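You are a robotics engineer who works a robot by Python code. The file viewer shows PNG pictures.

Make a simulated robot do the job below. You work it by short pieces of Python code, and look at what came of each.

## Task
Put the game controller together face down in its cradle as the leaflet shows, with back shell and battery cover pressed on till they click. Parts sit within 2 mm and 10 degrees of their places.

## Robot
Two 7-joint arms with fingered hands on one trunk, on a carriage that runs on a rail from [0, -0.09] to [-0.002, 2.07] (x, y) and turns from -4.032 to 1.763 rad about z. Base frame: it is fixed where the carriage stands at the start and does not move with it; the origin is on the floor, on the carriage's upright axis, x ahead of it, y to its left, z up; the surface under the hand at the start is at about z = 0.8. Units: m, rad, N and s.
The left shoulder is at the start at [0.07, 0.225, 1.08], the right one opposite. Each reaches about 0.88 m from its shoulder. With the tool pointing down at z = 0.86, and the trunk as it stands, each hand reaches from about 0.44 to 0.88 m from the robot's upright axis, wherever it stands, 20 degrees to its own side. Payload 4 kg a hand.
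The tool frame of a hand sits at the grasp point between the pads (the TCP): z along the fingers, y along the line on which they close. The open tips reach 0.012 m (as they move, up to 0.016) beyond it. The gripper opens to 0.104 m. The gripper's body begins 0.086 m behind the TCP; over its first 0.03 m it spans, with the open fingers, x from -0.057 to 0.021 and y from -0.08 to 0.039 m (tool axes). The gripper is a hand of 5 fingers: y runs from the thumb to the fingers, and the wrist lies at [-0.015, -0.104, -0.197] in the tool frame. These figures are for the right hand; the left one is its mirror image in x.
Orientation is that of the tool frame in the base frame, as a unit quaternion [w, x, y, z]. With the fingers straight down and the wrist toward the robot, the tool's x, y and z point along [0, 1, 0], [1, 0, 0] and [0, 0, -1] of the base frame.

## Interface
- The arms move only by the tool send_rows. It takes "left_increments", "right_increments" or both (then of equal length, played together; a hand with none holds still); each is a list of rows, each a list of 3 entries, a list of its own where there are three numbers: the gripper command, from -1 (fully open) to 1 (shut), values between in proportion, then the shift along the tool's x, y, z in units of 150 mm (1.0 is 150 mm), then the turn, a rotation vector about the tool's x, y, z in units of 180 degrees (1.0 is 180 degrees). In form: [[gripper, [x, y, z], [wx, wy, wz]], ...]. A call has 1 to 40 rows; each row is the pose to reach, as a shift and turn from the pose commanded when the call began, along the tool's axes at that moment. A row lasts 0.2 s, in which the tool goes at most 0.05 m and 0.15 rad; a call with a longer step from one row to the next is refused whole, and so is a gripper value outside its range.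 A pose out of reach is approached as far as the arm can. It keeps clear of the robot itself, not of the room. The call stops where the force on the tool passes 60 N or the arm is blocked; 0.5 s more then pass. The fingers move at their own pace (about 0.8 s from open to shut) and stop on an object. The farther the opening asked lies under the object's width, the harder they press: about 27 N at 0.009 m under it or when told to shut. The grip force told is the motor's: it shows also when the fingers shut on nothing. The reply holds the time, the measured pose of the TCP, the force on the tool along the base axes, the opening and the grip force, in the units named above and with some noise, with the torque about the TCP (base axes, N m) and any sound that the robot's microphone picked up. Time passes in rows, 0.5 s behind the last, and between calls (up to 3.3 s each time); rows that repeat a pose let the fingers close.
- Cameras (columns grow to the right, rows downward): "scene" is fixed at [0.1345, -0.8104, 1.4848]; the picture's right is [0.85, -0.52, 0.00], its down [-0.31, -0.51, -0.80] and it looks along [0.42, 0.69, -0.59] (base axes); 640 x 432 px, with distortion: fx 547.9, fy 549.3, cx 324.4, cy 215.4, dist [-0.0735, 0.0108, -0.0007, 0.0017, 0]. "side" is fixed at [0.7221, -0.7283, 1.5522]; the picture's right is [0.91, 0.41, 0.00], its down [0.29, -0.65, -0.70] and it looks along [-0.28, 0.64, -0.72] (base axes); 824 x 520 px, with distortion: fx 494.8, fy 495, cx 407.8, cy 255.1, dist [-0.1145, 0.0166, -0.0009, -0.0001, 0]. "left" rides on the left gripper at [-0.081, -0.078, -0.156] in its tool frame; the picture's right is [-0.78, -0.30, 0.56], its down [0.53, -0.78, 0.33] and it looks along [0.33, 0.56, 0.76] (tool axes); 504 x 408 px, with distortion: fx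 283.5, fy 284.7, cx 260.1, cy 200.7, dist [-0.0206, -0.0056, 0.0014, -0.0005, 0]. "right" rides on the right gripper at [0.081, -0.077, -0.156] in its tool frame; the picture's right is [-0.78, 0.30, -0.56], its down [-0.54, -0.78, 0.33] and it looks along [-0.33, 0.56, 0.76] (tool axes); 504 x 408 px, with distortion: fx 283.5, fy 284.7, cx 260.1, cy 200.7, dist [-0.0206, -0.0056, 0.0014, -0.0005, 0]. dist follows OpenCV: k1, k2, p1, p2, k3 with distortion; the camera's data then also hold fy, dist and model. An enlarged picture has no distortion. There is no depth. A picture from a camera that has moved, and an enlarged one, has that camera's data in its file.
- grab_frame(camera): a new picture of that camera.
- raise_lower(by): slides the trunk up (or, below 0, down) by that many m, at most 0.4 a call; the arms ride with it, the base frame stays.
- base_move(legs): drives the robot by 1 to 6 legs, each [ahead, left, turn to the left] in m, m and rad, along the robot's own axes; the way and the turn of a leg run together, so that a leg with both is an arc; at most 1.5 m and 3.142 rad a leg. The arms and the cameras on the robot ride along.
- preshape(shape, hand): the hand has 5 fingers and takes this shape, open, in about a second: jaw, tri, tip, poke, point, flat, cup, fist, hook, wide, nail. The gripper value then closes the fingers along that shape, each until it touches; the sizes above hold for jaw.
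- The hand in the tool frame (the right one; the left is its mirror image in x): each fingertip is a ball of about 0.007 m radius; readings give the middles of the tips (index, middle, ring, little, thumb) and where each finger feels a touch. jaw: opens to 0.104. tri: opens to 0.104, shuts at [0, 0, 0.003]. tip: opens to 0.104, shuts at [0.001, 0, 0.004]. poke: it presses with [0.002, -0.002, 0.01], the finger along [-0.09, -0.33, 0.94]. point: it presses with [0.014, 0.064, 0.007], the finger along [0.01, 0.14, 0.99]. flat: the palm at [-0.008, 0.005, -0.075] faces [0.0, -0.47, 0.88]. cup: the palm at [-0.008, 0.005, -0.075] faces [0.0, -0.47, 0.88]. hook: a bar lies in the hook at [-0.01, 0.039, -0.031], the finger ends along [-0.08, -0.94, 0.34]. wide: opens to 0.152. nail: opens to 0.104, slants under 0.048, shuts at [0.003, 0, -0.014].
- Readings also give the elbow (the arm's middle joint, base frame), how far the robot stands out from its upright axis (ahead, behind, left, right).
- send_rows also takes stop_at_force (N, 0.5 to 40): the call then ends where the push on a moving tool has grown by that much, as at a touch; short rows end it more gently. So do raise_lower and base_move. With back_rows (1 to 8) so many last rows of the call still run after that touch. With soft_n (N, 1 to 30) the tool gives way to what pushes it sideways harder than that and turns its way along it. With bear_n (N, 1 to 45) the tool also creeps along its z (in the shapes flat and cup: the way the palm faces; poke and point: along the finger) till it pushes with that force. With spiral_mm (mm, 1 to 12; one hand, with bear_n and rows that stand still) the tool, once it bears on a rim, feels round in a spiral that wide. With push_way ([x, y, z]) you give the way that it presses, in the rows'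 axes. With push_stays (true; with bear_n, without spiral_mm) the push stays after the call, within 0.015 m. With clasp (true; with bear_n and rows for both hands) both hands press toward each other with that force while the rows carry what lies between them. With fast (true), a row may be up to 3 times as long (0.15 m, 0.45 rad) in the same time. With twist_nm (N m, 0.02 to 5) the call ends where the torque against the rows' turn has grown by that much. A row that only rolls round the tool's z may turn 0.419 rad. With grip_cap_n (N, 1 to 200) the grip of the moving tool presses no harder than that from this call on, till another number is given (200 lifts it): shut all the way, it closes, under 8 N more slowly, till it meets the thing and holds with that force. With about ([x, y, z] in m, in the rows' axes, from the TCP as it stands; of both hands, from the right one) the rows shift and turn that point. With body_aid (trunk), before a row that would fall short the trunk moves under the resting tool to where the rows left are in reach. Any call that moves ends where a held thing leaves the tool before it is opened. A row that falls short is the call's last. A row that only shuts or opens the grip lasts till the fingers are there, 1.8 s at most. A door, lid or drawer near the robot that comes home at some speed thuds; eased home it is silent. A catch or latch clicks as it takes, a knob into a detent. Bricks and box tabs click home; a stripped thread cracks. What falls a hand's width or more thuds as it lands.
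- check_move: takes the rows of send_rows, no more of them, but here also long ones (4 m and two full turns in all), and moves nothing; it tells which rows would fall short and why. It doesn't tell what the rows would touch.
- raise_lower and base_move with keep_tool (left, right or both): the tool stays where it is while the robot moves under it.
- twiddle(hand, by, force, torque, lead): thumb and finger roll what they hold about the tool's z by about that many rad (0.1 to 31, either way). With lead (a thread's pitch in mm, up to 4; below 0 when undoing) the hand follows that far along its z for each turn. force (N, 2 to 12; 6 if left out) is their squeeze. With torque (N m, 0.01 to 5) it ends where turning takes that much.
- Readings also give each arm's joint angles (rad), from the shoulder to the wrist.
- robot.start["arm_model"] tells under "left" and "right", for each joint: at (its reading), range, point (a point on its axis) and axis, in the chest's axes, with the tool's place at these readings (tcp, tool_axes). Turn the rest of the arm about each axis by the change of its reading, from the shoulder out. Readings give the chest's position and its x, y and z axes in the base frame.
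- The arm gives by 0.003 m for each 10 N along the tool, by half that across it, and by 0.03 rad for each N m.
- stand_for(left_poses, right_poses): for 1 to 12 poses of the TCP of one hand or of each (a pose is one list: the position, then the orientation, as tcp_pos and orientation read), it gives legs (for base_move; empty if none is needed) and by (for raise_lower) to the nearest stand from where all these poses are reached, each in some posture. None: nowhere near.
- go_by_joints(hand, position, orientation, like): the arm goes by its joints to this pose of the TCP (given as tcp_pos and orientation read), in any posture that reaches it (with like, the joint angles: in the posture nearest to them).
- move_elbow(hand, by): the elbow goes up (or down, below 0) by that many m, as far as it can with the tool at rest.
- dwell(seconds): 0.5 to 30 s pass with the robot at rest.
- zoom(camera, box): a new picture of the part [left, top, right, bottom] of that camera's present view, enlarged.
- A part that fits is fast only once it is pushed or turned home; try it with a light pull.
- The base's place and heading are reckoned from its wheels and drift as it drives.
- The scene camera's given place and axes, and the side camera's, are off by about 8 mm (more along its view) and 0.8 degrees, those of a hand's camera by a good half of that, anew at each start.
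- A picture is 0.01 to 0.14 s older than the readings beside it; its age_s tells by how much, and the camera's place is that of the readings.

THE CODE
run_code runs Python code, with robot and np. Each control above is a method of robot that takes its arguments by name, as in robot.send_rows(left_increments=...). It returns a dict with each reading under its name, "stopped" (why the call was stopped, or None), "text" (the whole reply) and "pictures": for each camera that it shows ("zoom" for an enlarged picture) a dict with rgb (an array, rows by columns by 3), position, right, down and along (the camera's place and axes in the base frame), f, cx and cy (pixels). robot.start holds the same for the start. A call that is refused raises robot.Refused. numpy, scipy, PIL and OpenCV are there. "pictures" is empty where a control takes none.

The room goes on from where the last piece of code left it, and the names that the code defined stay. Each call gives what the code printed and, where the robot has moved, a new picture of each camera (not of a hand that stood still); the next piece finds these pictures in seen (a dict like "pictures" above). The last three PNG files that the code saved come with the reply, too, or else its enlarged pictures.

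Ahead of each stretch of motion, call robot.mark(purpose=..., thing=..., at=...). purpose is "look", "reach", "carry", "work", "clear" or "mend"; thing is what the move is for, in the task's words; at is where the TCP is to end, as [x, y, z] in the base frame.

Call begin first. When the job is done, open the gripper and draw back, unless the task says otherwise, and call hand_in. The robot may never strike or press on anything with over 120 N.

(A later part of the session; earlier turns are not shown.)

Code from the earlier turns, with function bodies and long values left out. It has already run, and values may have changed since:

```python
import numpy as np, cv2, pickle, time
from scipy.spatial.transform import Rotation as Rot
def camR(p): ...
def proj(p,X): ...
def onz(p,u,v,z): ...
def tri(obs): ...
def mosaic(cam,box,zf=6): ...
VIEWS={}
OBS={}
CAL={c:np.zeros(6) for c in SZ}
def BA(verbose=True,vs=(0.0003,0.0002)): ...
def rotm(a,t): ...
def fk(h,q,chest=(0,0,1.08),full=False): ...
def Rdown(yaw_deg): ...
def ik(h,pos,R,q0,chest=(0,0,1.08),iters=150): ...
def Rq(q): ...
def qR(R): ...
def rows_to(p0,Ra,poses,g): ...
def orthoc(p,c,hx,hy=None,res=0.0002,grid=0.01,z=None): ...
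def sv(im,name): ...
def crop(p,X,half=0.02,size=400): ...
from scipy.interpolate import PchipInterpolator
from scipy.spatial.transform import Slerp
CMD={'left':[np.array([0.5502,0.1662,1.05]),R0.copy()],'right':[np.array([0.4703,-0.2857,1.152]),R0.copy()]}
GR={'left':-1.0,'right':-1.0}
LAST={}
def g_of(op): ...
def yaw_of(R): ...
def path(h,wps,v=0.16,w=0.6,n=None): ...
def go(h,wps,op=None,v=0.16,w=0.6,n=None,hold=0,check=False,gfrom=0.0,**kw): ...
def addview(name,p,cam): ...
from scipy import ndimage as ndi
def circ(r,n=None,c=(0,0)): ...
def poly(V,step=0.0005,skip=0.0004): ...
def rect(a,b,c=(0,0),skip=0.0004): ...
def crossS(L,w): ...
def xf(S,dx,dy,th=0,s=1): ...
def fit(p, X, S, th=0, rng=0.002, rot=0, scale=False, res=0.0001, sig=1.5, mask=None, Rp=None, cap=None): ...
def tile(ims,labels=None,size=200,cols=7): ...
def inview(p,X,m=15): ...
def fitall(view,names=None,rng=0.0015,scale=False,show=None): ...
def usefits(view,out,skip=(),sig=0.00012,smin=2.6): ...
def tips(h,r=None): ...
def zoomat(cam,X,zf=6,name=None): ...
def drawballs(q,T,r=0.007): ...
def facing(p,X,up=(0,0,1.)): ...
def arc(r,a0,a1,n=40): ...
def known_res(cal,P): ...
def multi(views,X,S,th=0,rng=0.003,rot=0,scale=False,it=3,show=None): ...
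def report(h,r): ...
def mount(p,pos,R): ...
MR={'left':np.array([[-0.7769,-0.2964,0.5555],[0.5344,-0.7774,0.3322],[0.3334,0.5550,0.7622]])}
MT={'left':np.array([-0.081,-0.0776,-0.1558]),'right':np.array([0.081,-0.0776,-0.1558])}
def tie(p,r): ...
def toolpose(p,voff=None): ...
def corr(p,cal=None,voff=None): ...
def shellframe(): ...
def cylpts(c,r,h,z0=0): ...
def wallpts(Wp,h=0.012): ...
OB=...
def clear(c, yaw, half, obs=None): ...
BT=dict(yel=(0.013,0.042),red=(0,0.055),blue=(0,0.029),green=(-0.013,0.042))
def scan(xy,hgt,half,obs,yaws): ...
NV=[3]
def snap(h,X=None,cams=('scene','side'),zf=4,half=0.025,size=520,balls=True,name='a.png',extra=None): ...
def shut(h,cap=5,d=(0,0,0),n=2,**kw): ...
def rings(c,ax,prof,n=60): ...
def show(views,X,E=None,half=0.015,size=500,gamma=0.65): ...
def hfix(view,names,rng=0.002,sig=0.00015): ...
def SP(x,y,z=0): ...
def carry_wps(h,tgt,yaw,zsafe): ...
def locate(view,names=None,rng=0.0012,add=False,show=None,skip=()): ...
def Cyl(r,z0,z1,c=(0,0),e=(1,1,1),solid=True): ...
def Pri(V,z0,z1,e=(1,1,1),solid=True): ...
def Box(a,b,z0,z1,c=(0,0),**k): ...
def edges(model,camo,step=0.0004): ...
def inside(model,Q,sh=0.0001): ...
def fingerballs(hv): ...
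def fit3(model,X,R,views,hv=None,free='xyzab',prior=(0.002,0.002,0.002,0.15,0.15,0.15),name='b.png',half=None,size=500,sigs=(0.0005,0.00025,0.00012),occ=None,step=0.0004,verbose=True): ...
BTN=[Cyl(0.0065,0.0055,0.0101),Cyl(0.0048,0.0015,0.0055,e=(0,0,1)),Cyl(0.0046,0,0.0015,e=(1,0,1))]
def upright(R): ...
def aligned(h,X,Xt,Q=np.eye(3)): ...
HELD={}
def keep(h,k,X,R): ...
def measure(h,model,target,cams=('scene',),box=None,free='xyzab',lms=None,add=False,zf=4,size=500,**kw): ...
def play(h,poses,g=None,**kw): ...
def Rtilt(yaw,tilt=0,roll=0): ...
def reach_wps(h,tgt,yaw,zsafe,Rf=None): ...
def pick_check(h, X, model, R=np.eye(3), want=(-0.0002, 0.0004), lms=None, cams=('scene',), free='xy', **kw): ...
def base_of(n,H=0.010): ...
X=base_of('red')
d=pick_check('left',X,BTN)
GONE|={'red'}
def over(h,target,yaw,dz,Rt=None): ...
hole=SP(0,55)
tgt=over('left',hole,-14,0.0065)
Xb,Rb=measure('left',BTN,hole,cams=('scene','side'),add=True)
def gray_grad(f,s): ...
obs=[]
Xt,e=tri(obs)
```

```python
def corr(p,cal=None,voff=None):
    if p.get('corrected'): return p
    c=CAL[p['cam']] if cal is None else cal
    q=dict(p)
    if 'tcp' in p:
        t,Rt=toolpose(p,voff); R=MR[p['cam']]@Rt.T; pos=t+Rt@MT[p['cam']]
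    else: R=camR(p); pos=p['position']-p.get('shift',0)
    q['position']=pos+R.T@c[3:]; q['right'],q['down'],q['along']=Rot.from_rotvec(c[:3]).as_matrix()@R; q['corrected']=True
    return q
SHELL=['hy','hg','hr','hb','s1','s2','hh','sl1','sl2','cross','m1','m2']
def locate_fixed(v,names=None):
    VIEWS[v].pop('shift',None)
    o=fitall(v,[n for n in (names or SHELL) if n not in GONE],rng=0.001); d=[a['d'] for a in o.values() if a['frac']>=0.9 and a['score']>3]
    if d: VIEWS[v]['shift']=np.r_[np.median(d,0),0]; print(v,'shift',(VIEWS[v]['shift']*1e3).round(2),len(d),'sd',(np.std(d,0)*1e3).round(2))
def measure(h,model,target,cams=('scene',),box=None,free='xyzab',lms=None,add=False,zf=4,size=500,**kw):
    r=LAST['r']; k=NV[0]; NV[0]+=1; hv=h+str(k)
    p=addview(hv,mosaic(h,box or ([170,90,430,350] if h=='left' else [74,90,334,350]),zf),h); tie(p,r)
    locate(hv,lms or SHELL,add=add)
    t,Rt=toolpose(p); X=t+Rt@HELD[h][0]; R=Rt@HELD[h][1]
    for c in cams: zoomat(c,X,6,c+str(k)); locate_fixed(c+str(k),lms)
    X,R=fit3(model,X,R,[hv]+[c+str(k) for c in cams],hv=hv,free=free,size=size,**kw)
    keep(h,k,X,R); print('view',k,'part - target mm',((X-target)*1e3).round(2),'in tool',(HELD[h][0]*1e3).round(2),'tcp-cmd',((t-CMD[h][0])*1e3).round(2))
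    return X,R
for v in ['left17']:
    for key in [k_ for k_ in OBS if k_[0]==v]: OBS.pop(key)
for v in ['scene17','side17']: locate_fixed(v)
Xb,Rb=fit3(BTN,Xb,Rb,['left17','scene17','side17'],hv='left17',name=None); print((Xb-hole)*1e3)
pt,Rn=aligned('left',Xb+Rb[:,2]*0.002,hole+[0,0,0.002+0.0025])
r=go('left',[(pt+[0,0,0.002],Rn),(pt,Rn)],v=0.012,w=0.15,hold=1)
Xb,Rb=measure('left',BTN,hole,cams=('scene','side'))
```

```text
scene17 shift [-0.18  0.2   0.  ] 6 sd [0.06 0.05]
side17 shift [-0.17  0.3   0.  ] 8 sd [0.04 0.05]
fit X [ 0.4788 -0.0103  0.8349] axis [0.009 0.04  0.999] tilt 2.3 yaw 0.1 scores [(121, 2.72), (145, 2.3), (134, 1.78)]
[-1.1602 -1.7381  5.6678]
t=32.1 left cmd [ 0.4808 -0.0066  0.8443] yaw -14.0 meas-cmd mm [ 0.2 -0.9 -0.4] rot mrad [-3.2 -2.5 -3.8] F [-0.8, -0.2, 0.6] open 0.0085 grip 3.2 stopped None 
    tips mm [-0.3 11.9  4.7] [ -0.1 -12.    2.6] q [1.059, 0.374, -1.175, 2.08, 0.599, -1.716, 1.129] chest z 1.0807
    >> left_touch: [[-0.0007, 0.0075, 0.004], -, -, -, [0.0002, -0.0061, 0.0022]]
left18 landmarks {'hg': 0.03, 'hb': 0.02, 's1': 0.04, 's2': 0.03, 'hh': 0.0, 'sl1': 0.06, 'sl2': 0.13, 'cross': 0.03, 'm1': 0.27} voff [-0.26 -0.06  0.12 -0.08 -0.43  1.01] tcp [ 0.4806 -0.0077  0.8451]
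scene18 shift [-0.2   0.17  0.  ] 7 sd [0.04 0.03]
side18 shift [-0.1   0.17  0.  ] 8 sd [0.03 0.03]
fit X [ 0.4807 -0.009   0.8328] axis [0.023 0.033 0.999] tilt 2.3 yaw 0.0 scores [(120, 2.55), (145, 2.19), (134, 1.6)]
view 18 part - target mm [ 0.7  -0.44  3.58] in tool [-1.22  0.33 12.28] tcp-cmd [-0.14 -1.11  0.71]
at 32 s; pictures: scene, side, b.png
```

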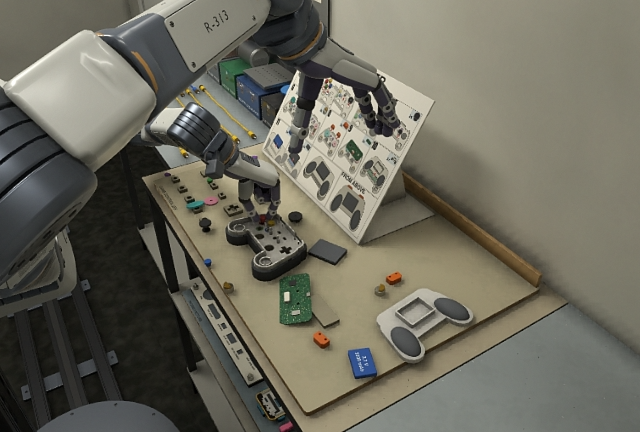

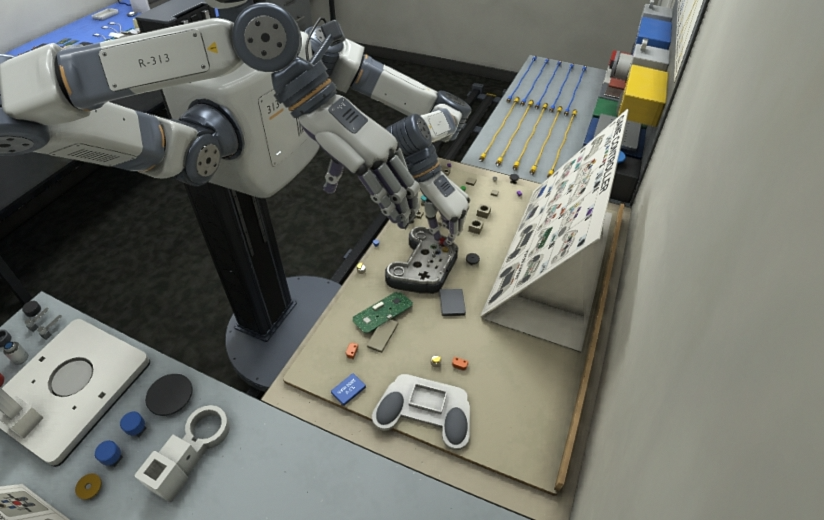

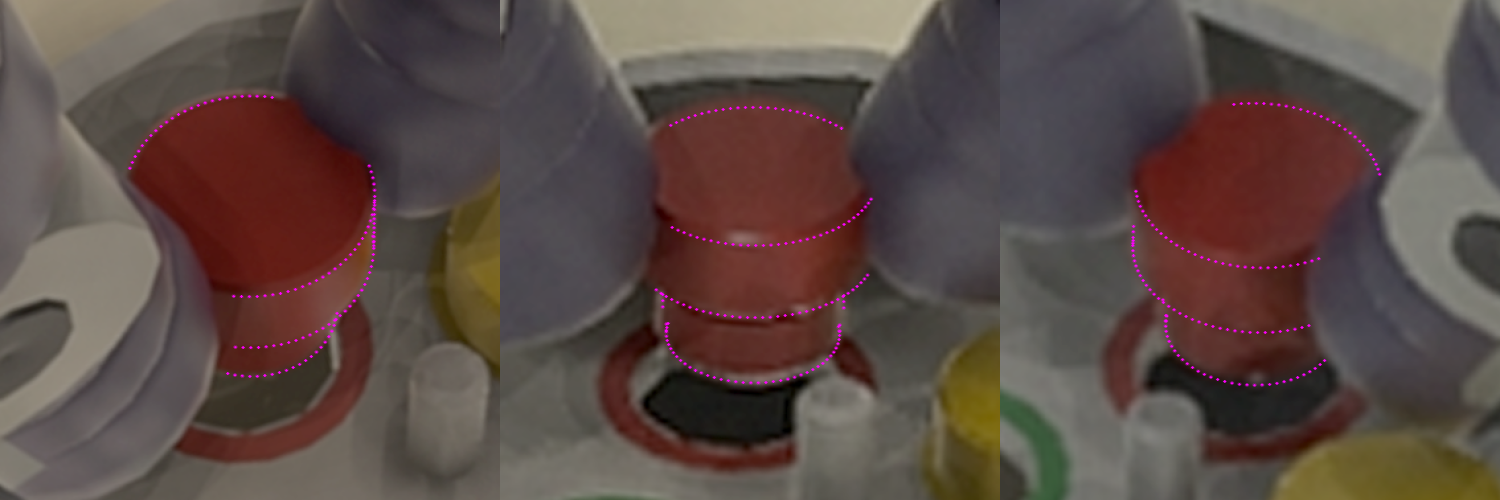

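```python
def nudge(h,d,n=3,**kw):
    p,R=CMD[h]; d=np.array(d)*1e-3
    return play(h,[(p+d*min(1,(i+1)/max(1,n-1)),R) for i in range(n)],**kw)
r=nudge('left',(-0.65,0.35,-1.5))
Xb,Rb=measure('left',BTN,hole,cams=('scene','side'))
```

```text
t=32.8 left cmd [ 0.4801 -0.0063  0.8428] yaw -14.0 meas-cmd mm [-0.4 -1.5  0.6] rot mrad [-3.2 -2.5 -3.8] F [-0.1, 0.2, 0.1] open 0.0085 grip 2.7 stopped None 
    tips mm [-0.3 11.9  4.7] [ -0.1 -12.    2.6] q [1.056, 0.377, -1.176, 2.082, 0.597, -1.714, 1.131] chest z 1.0807
    >> left_touch: [[-0.0005, 0.0081, 0.0041], -, -, -, [-0.0002, -0.0059, 0.0026]]
left19 landmarks {'hg': 0.04, 'hb': 0.04, 's1': 0.08, 's2': 0.03, 'hh': 0.0, 'sl1': 0.04, 'sl2': 0.07, 'cross': 0.05, 'm1': 0.13} voff [-0.09 -0.03 -0.05  0.19  0.2   0.5 ] tcp [ 0.4799 -0.0072  0.8436]
scene19 shift [-0.3  0.1  0. ] 6 sd [0.07 0.03]
side19 shift [-0.1   0.26  0.  ] 8 sd [0.03 0.05]
fit X [ 0.48   -0.0086  0.8314] axis [0.014 0.045 0.999] tilt 2.7 yaw 0.1 scores [(121, 2.62), (144, 2.22), (134, 1.58)]
view 19 part - target mm [ 0.04 -0.04  2.15] in tool [-1.29  0.41 12.21] tcp-cmd [-0.22 -0.97  0.71]
at 33 s; pictures: scene, side, b.png
```

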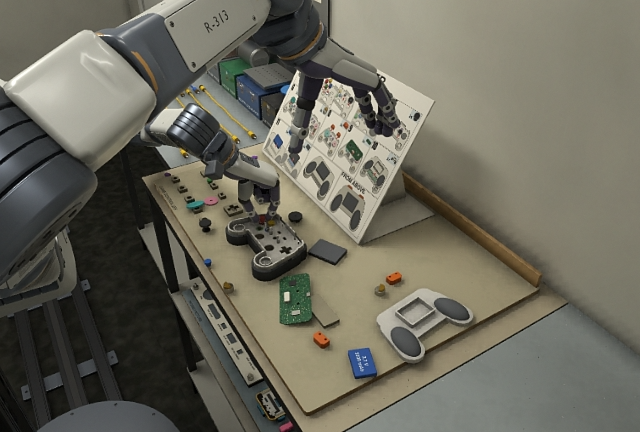

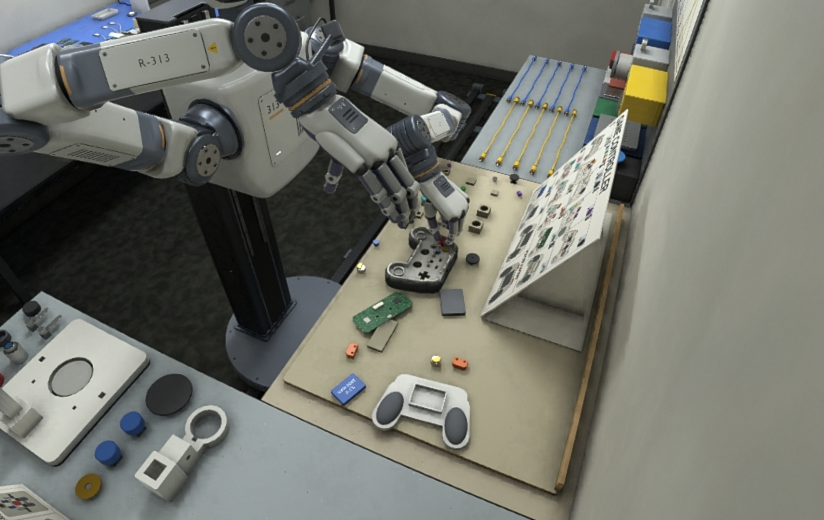

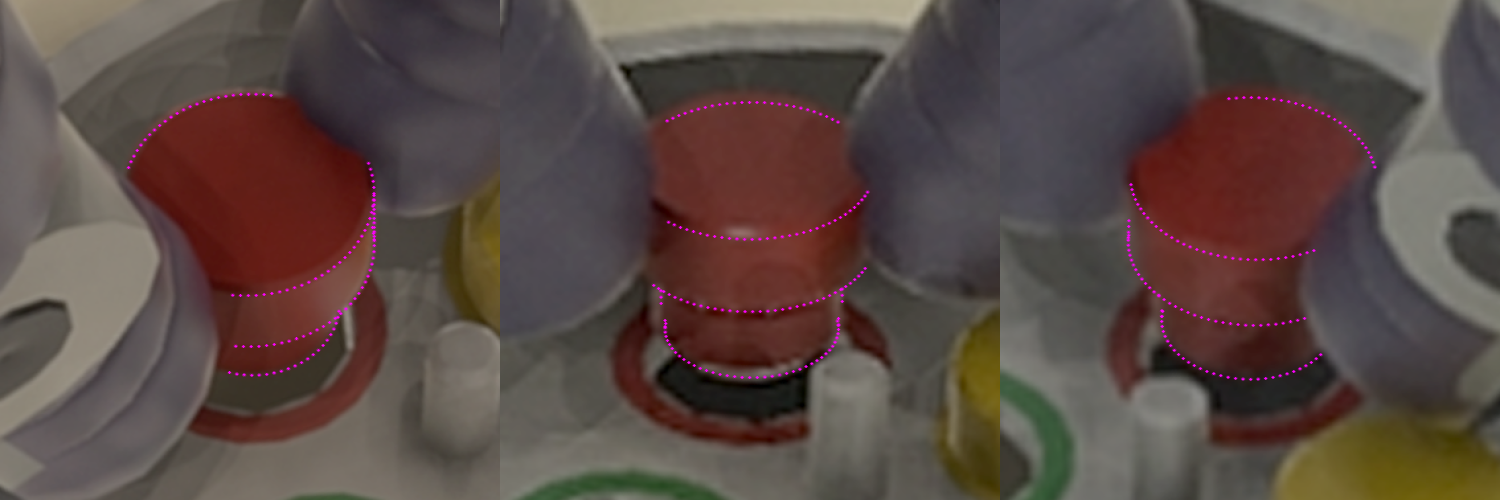

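```python
def release(h,op,d=(0,0,0),pre=2):
    p,R=CMD[h]; q=p+np.array(d)*1e-3
    return play(h,[(q,R)]*(pre+1),[GR[h]]*pre+[g_of(op)])
r=release('left',0.016,(0,-0.1,-0.6))
k=snap('left',X=hole+[0,0,0.004],half=0.02,balls=False)
```

```text
t=34.0 left cmd [ 0.4801 -0.0064  0.8422] yaw -14.0 meas-cmd mm [ 0.3  0.4 -0.5] rot mrad [-3.2 -2.5 -3.8] F [0.4, 0.6, 0.2] open 0.0171 grip 0.1 stopped None 
    tips mm [-1.1 14.6  4.7] [  0.1 -15.9   4.1] q [1.054, 0.377, -1.178, 2.082, 0.595, -1.712, 1.131] chest z 1.0807
    >> left_mean force: [0.13, 0.13, -0.04] | right_mean force: [-0.13, 0.14, 0.13]
snap 20 tcp [ 0.4803 -0.0061  0.8417]
at 34 s; pictures: scene, left, side, a.png
```

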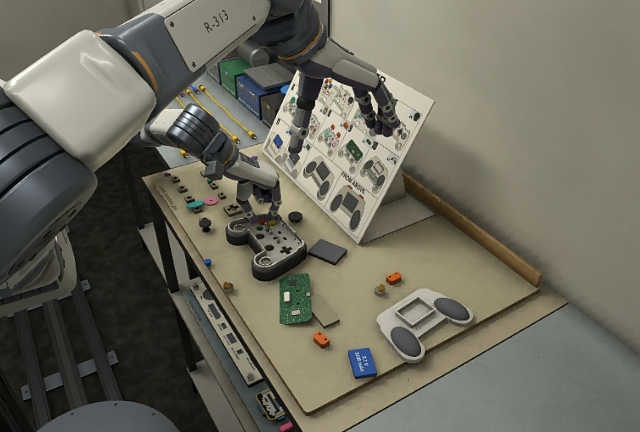

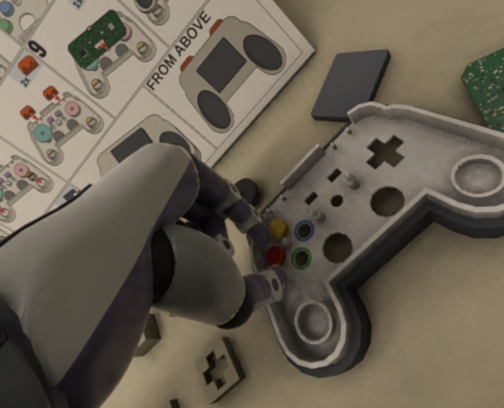

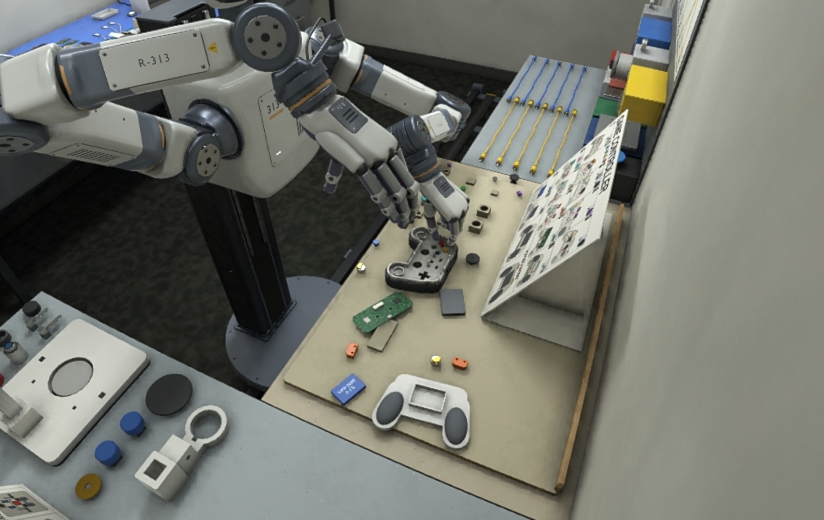

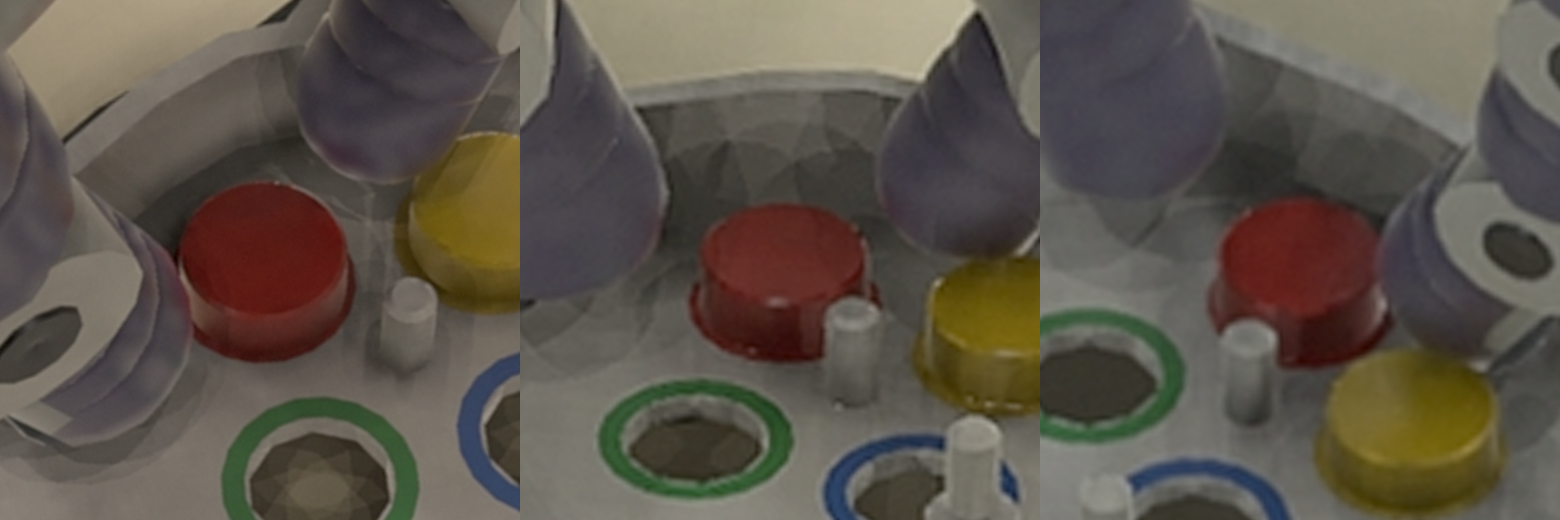

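```python
GONE|={'hr'}
OB['yel']=cylpts(BT['yel'],0.0065,0.0048); OB['red']=cylpts(BT['red'],0.0065,0.0048)
def scan(xy,hgt,half,obs,yaws,op=0.003):
    for yw in yaws: print('  ',yw,*clear(np.array([*xy,hgt]),yw,half,obs),'| open',*clear(np.array([*xy,hgt]),yw,half+op,obs))
print('green'); scan(BT['green'],0.009,0.012,OB,range(-90,-30,10))
print('blue'); scan(BT['blue'],0.009,0.012,dict(OB,g=cylpts(BT['green'],0.0065,0.0048)),range(-20,21,10))
X=base_of('green',0.0098); yw=-12; tgt=X-Rdown(yw)@[-0.0002,0.0004,0]; tgt[2]=0.8238
robot.mark(purpose='reach',thing='green button',at=[float(v) for v in tgt])
r=go('left',reach_wps('left',tgt,yw,0.868),op=0.023,gfrom=0.25,v=0.14,hold=1,check=True)
if r: d=pick_check('left',X,BTN)
```

```text
green
   -90 0.6 thb-red | open 0.7 thb-red
   -80 1.7 idx-pp1 | open -0.1 idx-pp1
   -70 0.3 idx-pp1 | open -2.0 idx-pp1
   -60 0.9 idx-pp1 | open -1.2 idx-pp1
   -50 2.0 idx-post | open 1.7 idx-pp1
   -40 0.0 idx-post | open 1.2 idx-post
blue
   -20 -2.2 thb-g | open -2.7 thb-g
   -10 -1.1 thb-g | open -1.4 thb-g
   0 0.6 thb-g | open 0.7 thb-g
   10 -0.6 idx-yel | open -0.9 idx-yel
   20 -1.9 idx-yel | open -2.3 idx-yel
t=36.8 left cmd [0.4524 0.2063 0.8238] yaw -12.0 meas-cmd mm [ 0.7  0.7 -0.6] rot mrad [ 0.   0.  -3.1] F [-0.4, 0.7, 0.5] open 0.0229 grip 0.0 stopped None 
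    tips mm [-0.1 18.1  3.2] [  0.2 -18.6   2.5] q [0.796, 1.094, -0.925, 2.353, 0.778, -1.349, 0.922] chest z 1.08
fit X [0.4525 0.2056 0.8118] axis [0. 0. 1.] tilt 0.0 yaw 0.0 scores [(209, 2.26)]
view 21 part in tool mm [-1.66 -0.21 11.39] seen-known [-0.28 -0.35  0.  ] tcp [0.4531 0.2072 0.8232] shift mm [-0.9  -1.29  0.  ]
at 37 s; pictures: scene, left, side, a.png
```

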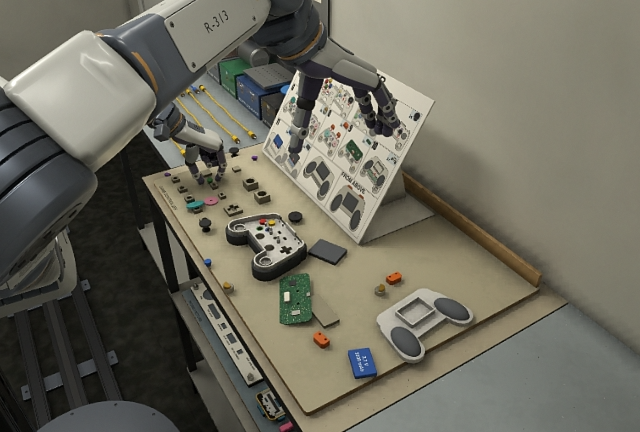

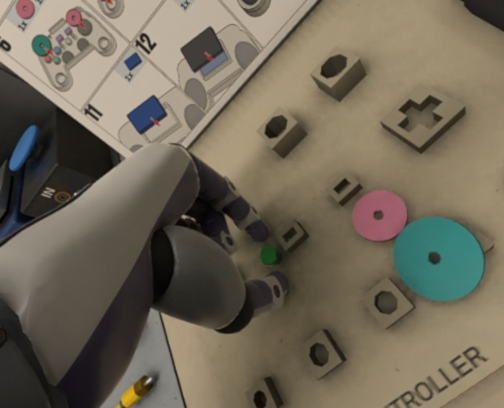

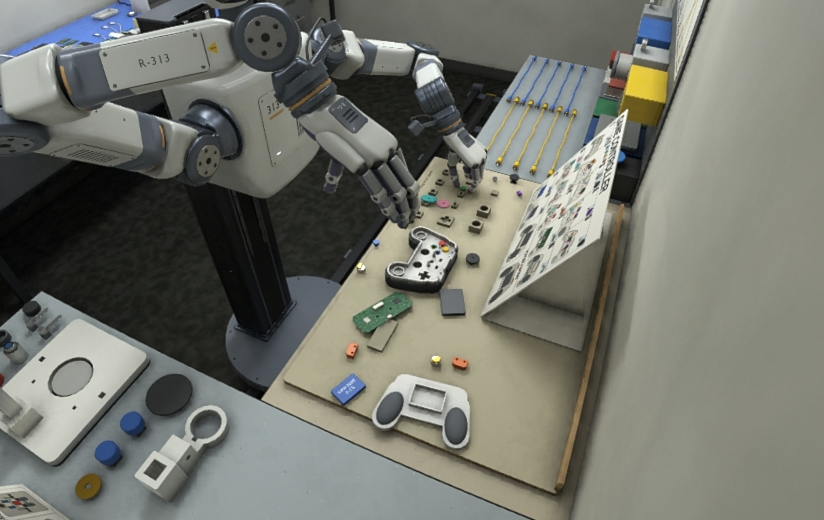

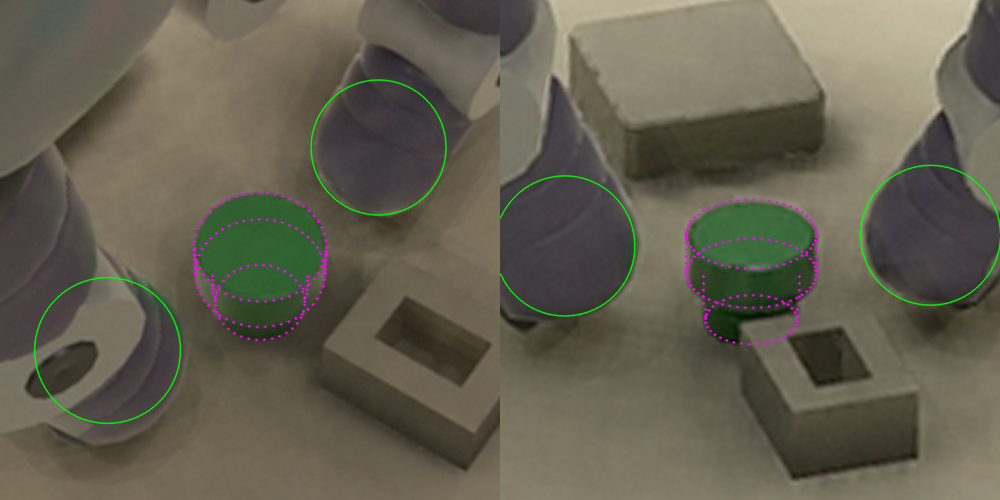

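```python
addview('left21m',mosaic('left',[250,30,504,408],4),'left'); tie(VIEWS['left21m'],LAST['r']); locate('left21m',['oct1','oct2','xh','r1','r2','h2','h3','pink'],add=True)
def shut(h,cap=3,d=(0,0,0),n=3,**kw):
    p,R=CMD[h]; pre=1 if np.linalg.norm(d)>0.0006 else 0
    return play(h,[(p+np.array(d),R)]*(n+pre),[GR[h]]*pre+[1.0]*n,grip_cap_n=cap,**kw)
d=Rdown(yw)@np.array([-0.0012,-0.0004,0])
r=shut('left',3,d)
k=snap('left',X=X+[0,0,0.006],half=0.02,balls=False)
```

```text
left21m landmarks {'oct1': 0.09, 'oct2': 0.06, 'xh': 0.13, 'r1': 0.05, 'r2': 0.01, 'h2': 0.02, 'h3': 0.11, 'pink': 0.03} voff [-0.37  0.19  0.5   0.11 -0.05  0.22] tcp [0.4532 0.2071 0.8235]
t=38.3 left cmd [0.4518 0.2052 0.8238] yaw -12.0 meas-cmd mm [-0.1  1.6 -0.2] rot mrad [ 0.   0.  -3.1] F [-0.2, -1.0, 0.0] open 0.0087 grip 2.7 stopped None 
    tips mm [-0.2 11.   3.7] [ -0.8 -12.2   2.4] q [0.794, 1.094, -0.927, 2.36, 0.775, -1.353, 0.927] chest z 1.0796
    >> left_mean force: [-0.39, 0.02, 0.29] | left_touch: [[-0.0008, 0.0053, 0.0033], -, -, -, [-0.0002, -0.0067, 0.0027]] | right_mean force: [0.22, 0.21, -0.03]
snap 22 tcp [0.4515 0.2066 0.8234]
at 38 s; pictures: scene, left, side, a.png
```

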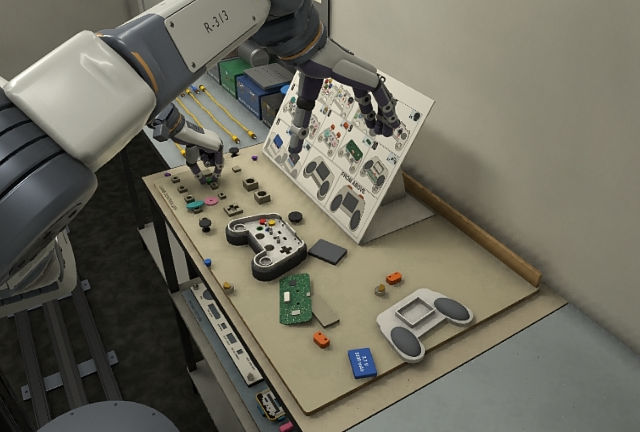

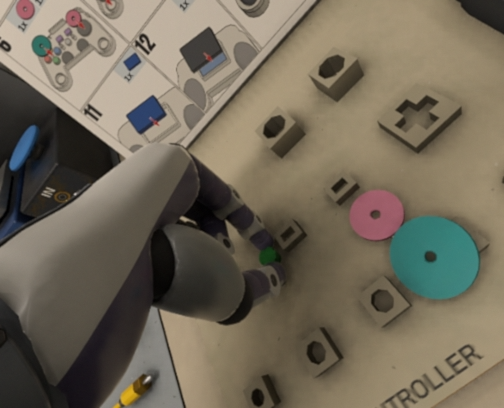

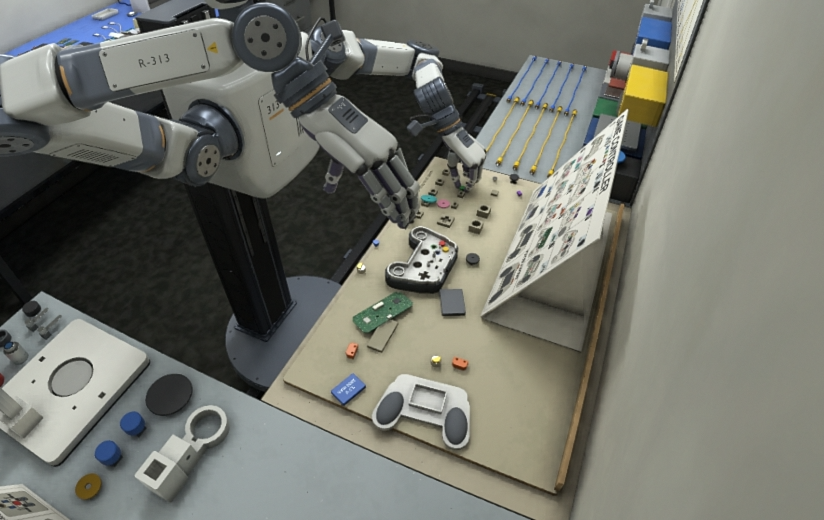

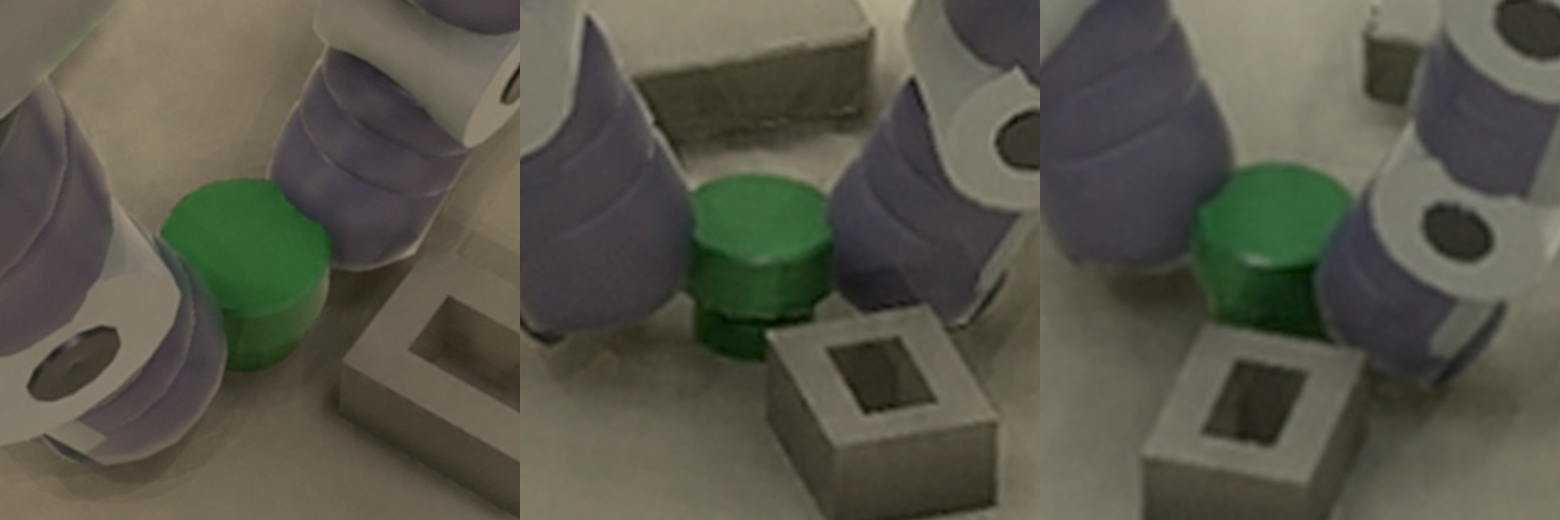

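```python
def path(h,wps,v=0.16,w=0.6,n=None):
    p0,Ra=CMD[h]; P=[p0]+[np.array(q[0],float) for q in wps]; Rs=[Ra]
    for q in wps: R=q[1]; Rs.append(Rs[-1] if R is None else (Rdown(R) if np.isscalar(R) else R))
    T=[0]
    for i in range(1,len(P)):
        T.append(T[-1]+max(np.linalg.norm(P[i]-P[i-1])/v,Rot.from_matrix(Rs[i]@Rs[i-1].T).magnitude()/w,0.02,wps[i-1][2] if len(wps[i-1])>2 else 0))
    T=np.array(T); f=PchipInterpolator(T,np.array(P)); sl=Slerp(T,Rot.from_matrix(Rs))
    N=n or max(2,int(np.ceil(T[-1]/0.2*1.1)))
    while True:
        u=np.arange(1,N+1)/N; s=np.clip(0.65*u+0.35*(3*u**2-2*u**3),0,1)*T[-1]
        out=[(f(t),sl(min(t,T[-1])).as_matrix()) for t in s]
        pp=[(p0,Ra)]+out
        if max(np.linalg.norm(b[0]-a[0]) for a,b in zip(pp,pp[1:]))<0.049 and max(Rot.from_matrix(b[1]@a[1].T).magnitude() for a,b in zip(pp,pp[1:]))<0.148: break
        N+=1
    out[-1]=(P[-1],Rs[-1]); return out
def hop(h,tgt,Rf,zsafe,up=0.012,down=0.012):
    # straight up, arc over, straight down
    p,R=CMD[h]; tgt=np.array(tgt,float); Rf=Rdown(Rf) if np.isscalar(Rf) else Rf; d=tgt-p; L=np.linalg.norm(d[:2]); f=min(0.35,0.03/max(L,1e-6))
    sl=Slerp([0,1],Rot.from_matrix([R,Rf])); W=[]
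    if up>0: W.append((p+[0,0,min(up,max(zsafe-p[2],0.001))],R,0.3))
    b=p+d*f; b[2]=zsafe; c=p+d*(1-f); c[2]=zsafe
    W+=[(b,sl(f).as_matrix(),0.25),(c,sl(1-f*0.7).as_matrix()),(tgt+[0,0,min(down,zsafe-tgt[2])],Rf,0.4),(tgt,Rf,0.5)]
    return W
GONE|={'green'}
hole=SP(-13,42); yw=-48; tgt=over('left',hole,yw,0.006)
robot.mark(purpose='carry',thing='green button',at=[float(v) for v in over('left',hole,yw,0.001)])
r=go('left',hop('left',tgt,yw,0.872,up=0.02,down=0.015),v=0.15,hold=1,check=True)
Xb,Rb=measure('left',BTN,hole,cams=('scene',))
```

```text
t=41.9 left cmd [ 0.4668 -0.0211  0.8466] yaw -48.0 meas-cmd mm [0.2 0.6 0.9] rot mrad [-1.4  3.7 -2.9] F [-0.7, -0.2, -0.2] open 0.0087 grip 2.8 stopped None 
    tips mm [-0.2 11.   3.7] [ -0.8 -12.2   2.4] q [1.063, 0.469, -1.129, 2.056, 0.902, -1.384, 0.553] chest z 1.0798
    >> left_touch: [[-0.0005, 0.0065, 0.0041], -, -, -, [0.0001, -0.0071, 0.0028]]
left23 landmarks {'hh': 0.0, 'sl2': 0.02, 'cross': 0.13, 'm1': 0.15} voff [-0.22 -0.11  0.49 -0.44 -0.14 -0.1 ] tcp [ 0.4664 -0.0208  0.847 ]
scene23 shift [ 0.3 -0.   0. ] 5 sd [0.11 0.09]
fit X [ 0.4653 -0.021   0.8359] axis [0.016 0.011 1.   ] tilt 1.1 yaw -36.0 scores [(112, 2.33), (132, 2.16)]
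view 23 part - target mm [-1.62  0.61  6.68] in tool [-0.89 -0.59 11.17] tcp-cmd [-0.42  0.34  0.46]
at 42 s; pictures: scene, left, side, b.png
```

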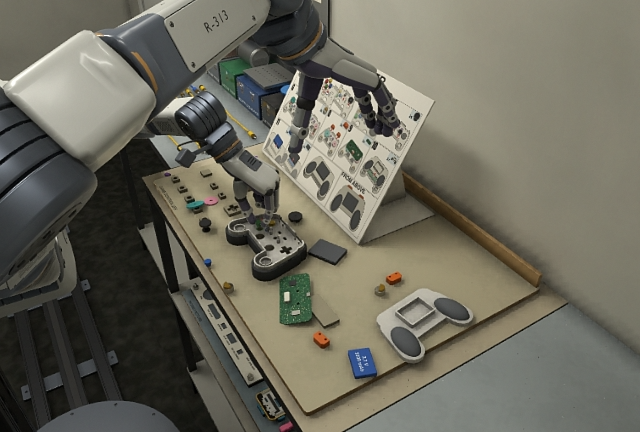

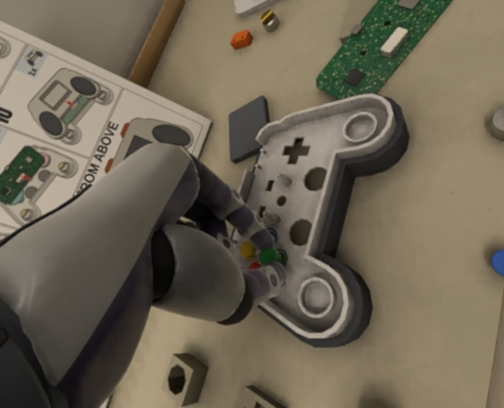

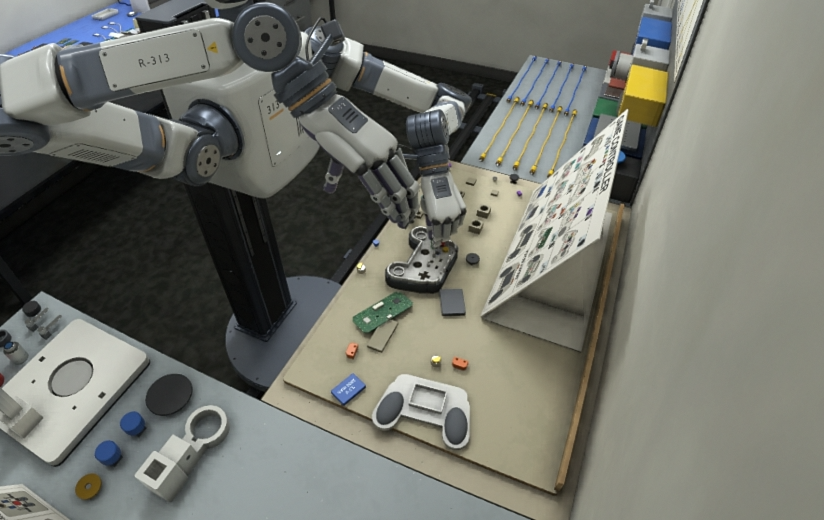

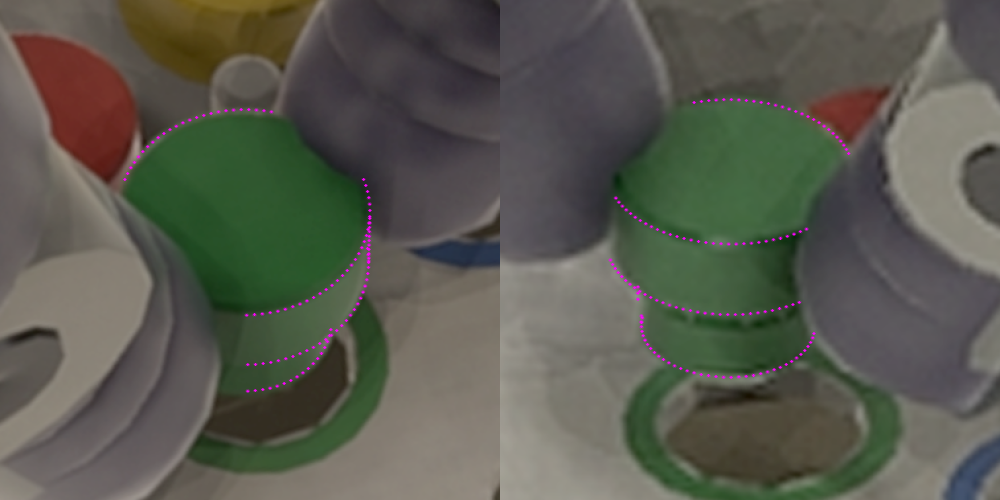

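```python
def settle(h,X,R,target,dz,hmid=0.002,Q=None,**kw):
    Q=np.eye(3) if Q is None else Q
    pt,Rn=aligned(h,X+R[:,2]*hmid,np.array(target)+[0,0,hmid+dz],Q); p=CMD[h][0]; dzz=p[2]-pt[2]
    return go(h,[(pt+[0,0,0.55*dzz],Rn,0.3),(pt,Rn,0.35)],v=0.02,w=0.2,hold=1,**kw)
r=settle('left',Xb,Rb,hole,0.0014)
Xb,Rb=measure('left',BTN,hole,cams=('scene',))
o=fitall('left%d'%(NV[0]-1),[n for n in SHELL if n not in GONE],rng=0.0012,show='a.png')
```

```text
t=43.0 left cmd [ 0.4684 -0.0217  0.8413] yaw -48.0 meas-cmd mm [-0.9  0.  -0.7] rot mrad [-1.4  3.7 -2.9] F [0.4, 0.1, -0.3] open 0.0087 grip 2.7 stopped None 
    tips mm [-0.2 11.   3.7] [ -0.8 -12.2   2.4] q [1.054, 0.468, -1.134, 2.047, 0.892, -1.374, 0.548] chest z 1.0797
    >> left_touch: [[-0.0006, 0.0062, 0.0039], -, -, -, [0.0, -0.0075, 0.0034]]
left24 landmarks {'hh': 0.03, 'sl2': 0.04, 'cross': 0.12, 'm1': 0.1} voff [-0.3  -0.15  0.3   0.01 -0.11  0.71] tcp [ 0.4677 -0.0219  0.8413]
scene24 shift [ 0.26 -0.06  0.  ] 6 sd [0.11 0.08]
fit X [ 0.4665 -0.022   0.8303] axis [0.02  0.009 1.   ] tilt 1.2 yaw -35.9 scores [(111, 2.48), (132, 2.36)]
view 24 part - target mm [-0.44 -0.42  1.07] in tool [-0.92 -0.75 11.07] tcp-cmd [-0.69 -0.13  0.03]
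at 43 s; pictures: scene, left, side, b.png, a.png
```

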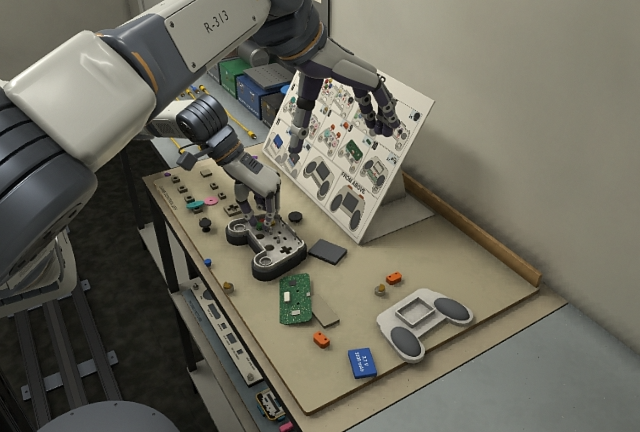

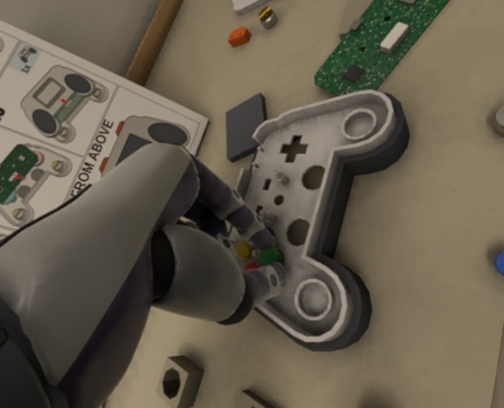

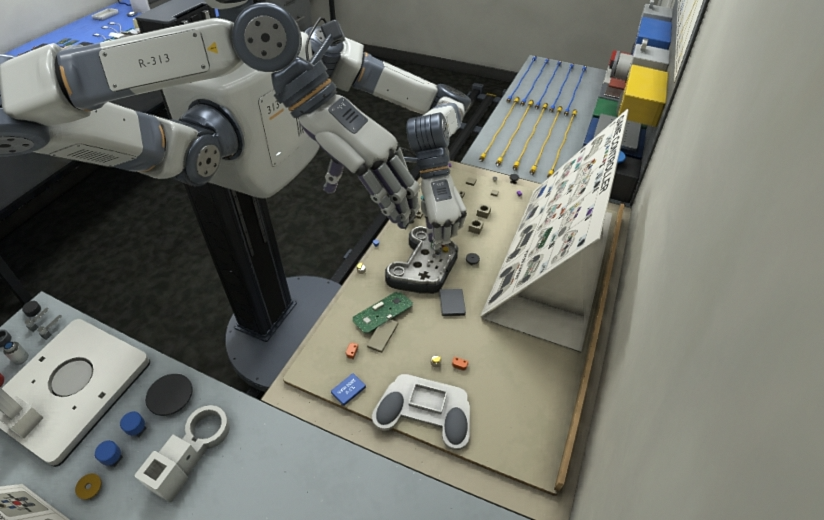

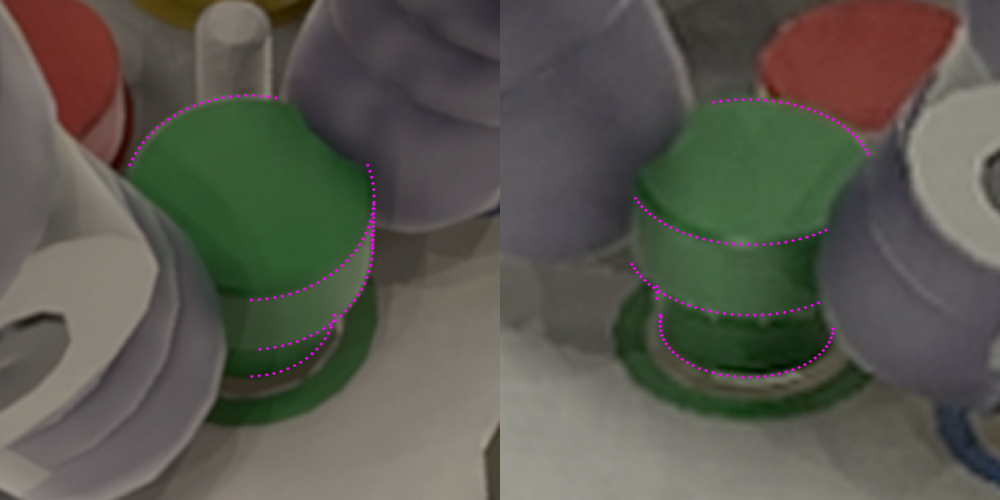

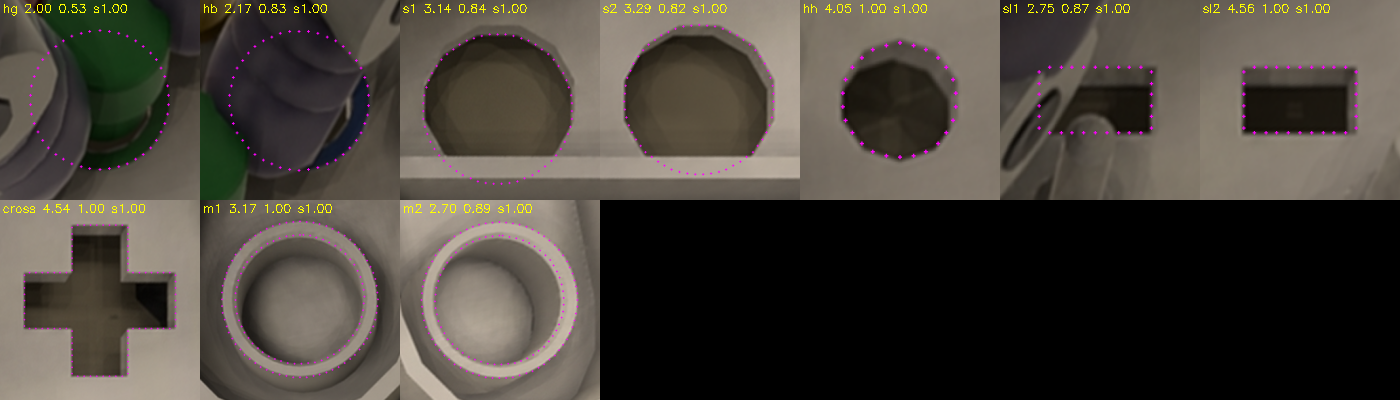

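```python
r=release('left',0.016,(0.35,0.35,-0.5),pre=3)
k=snap('left',X=hole+[0,0,0.004],half=0.02,balls=False)
```

```text
t=44.9 left cmd [ 0.4688 -0.0214  0.8408] yaw -48.0 meas-cmd mm [ 0.  -0.  -0.2] rot mrad [-1.4  3.7 -2.9] F [-0.3, -0.3, -0.1] open 0.0138 grip 0.0 stopped None 
    tips mm [-1.6 15.5  4.8] [  0.1 -16.4   3.9] q [1.054, 0.471, -1.134, 2.047, 0.894, -1.372, 0.546] chest z 1.0797
    >> left_mean force: [0.26, 0.14, -0.04] | right_mean force: [-0.08, -0.12, 0.14]
snap 25 tcp [ 0.4686 -0.0212  0.8406]
at 45 s; pictures: scene, left, side, a.png
```

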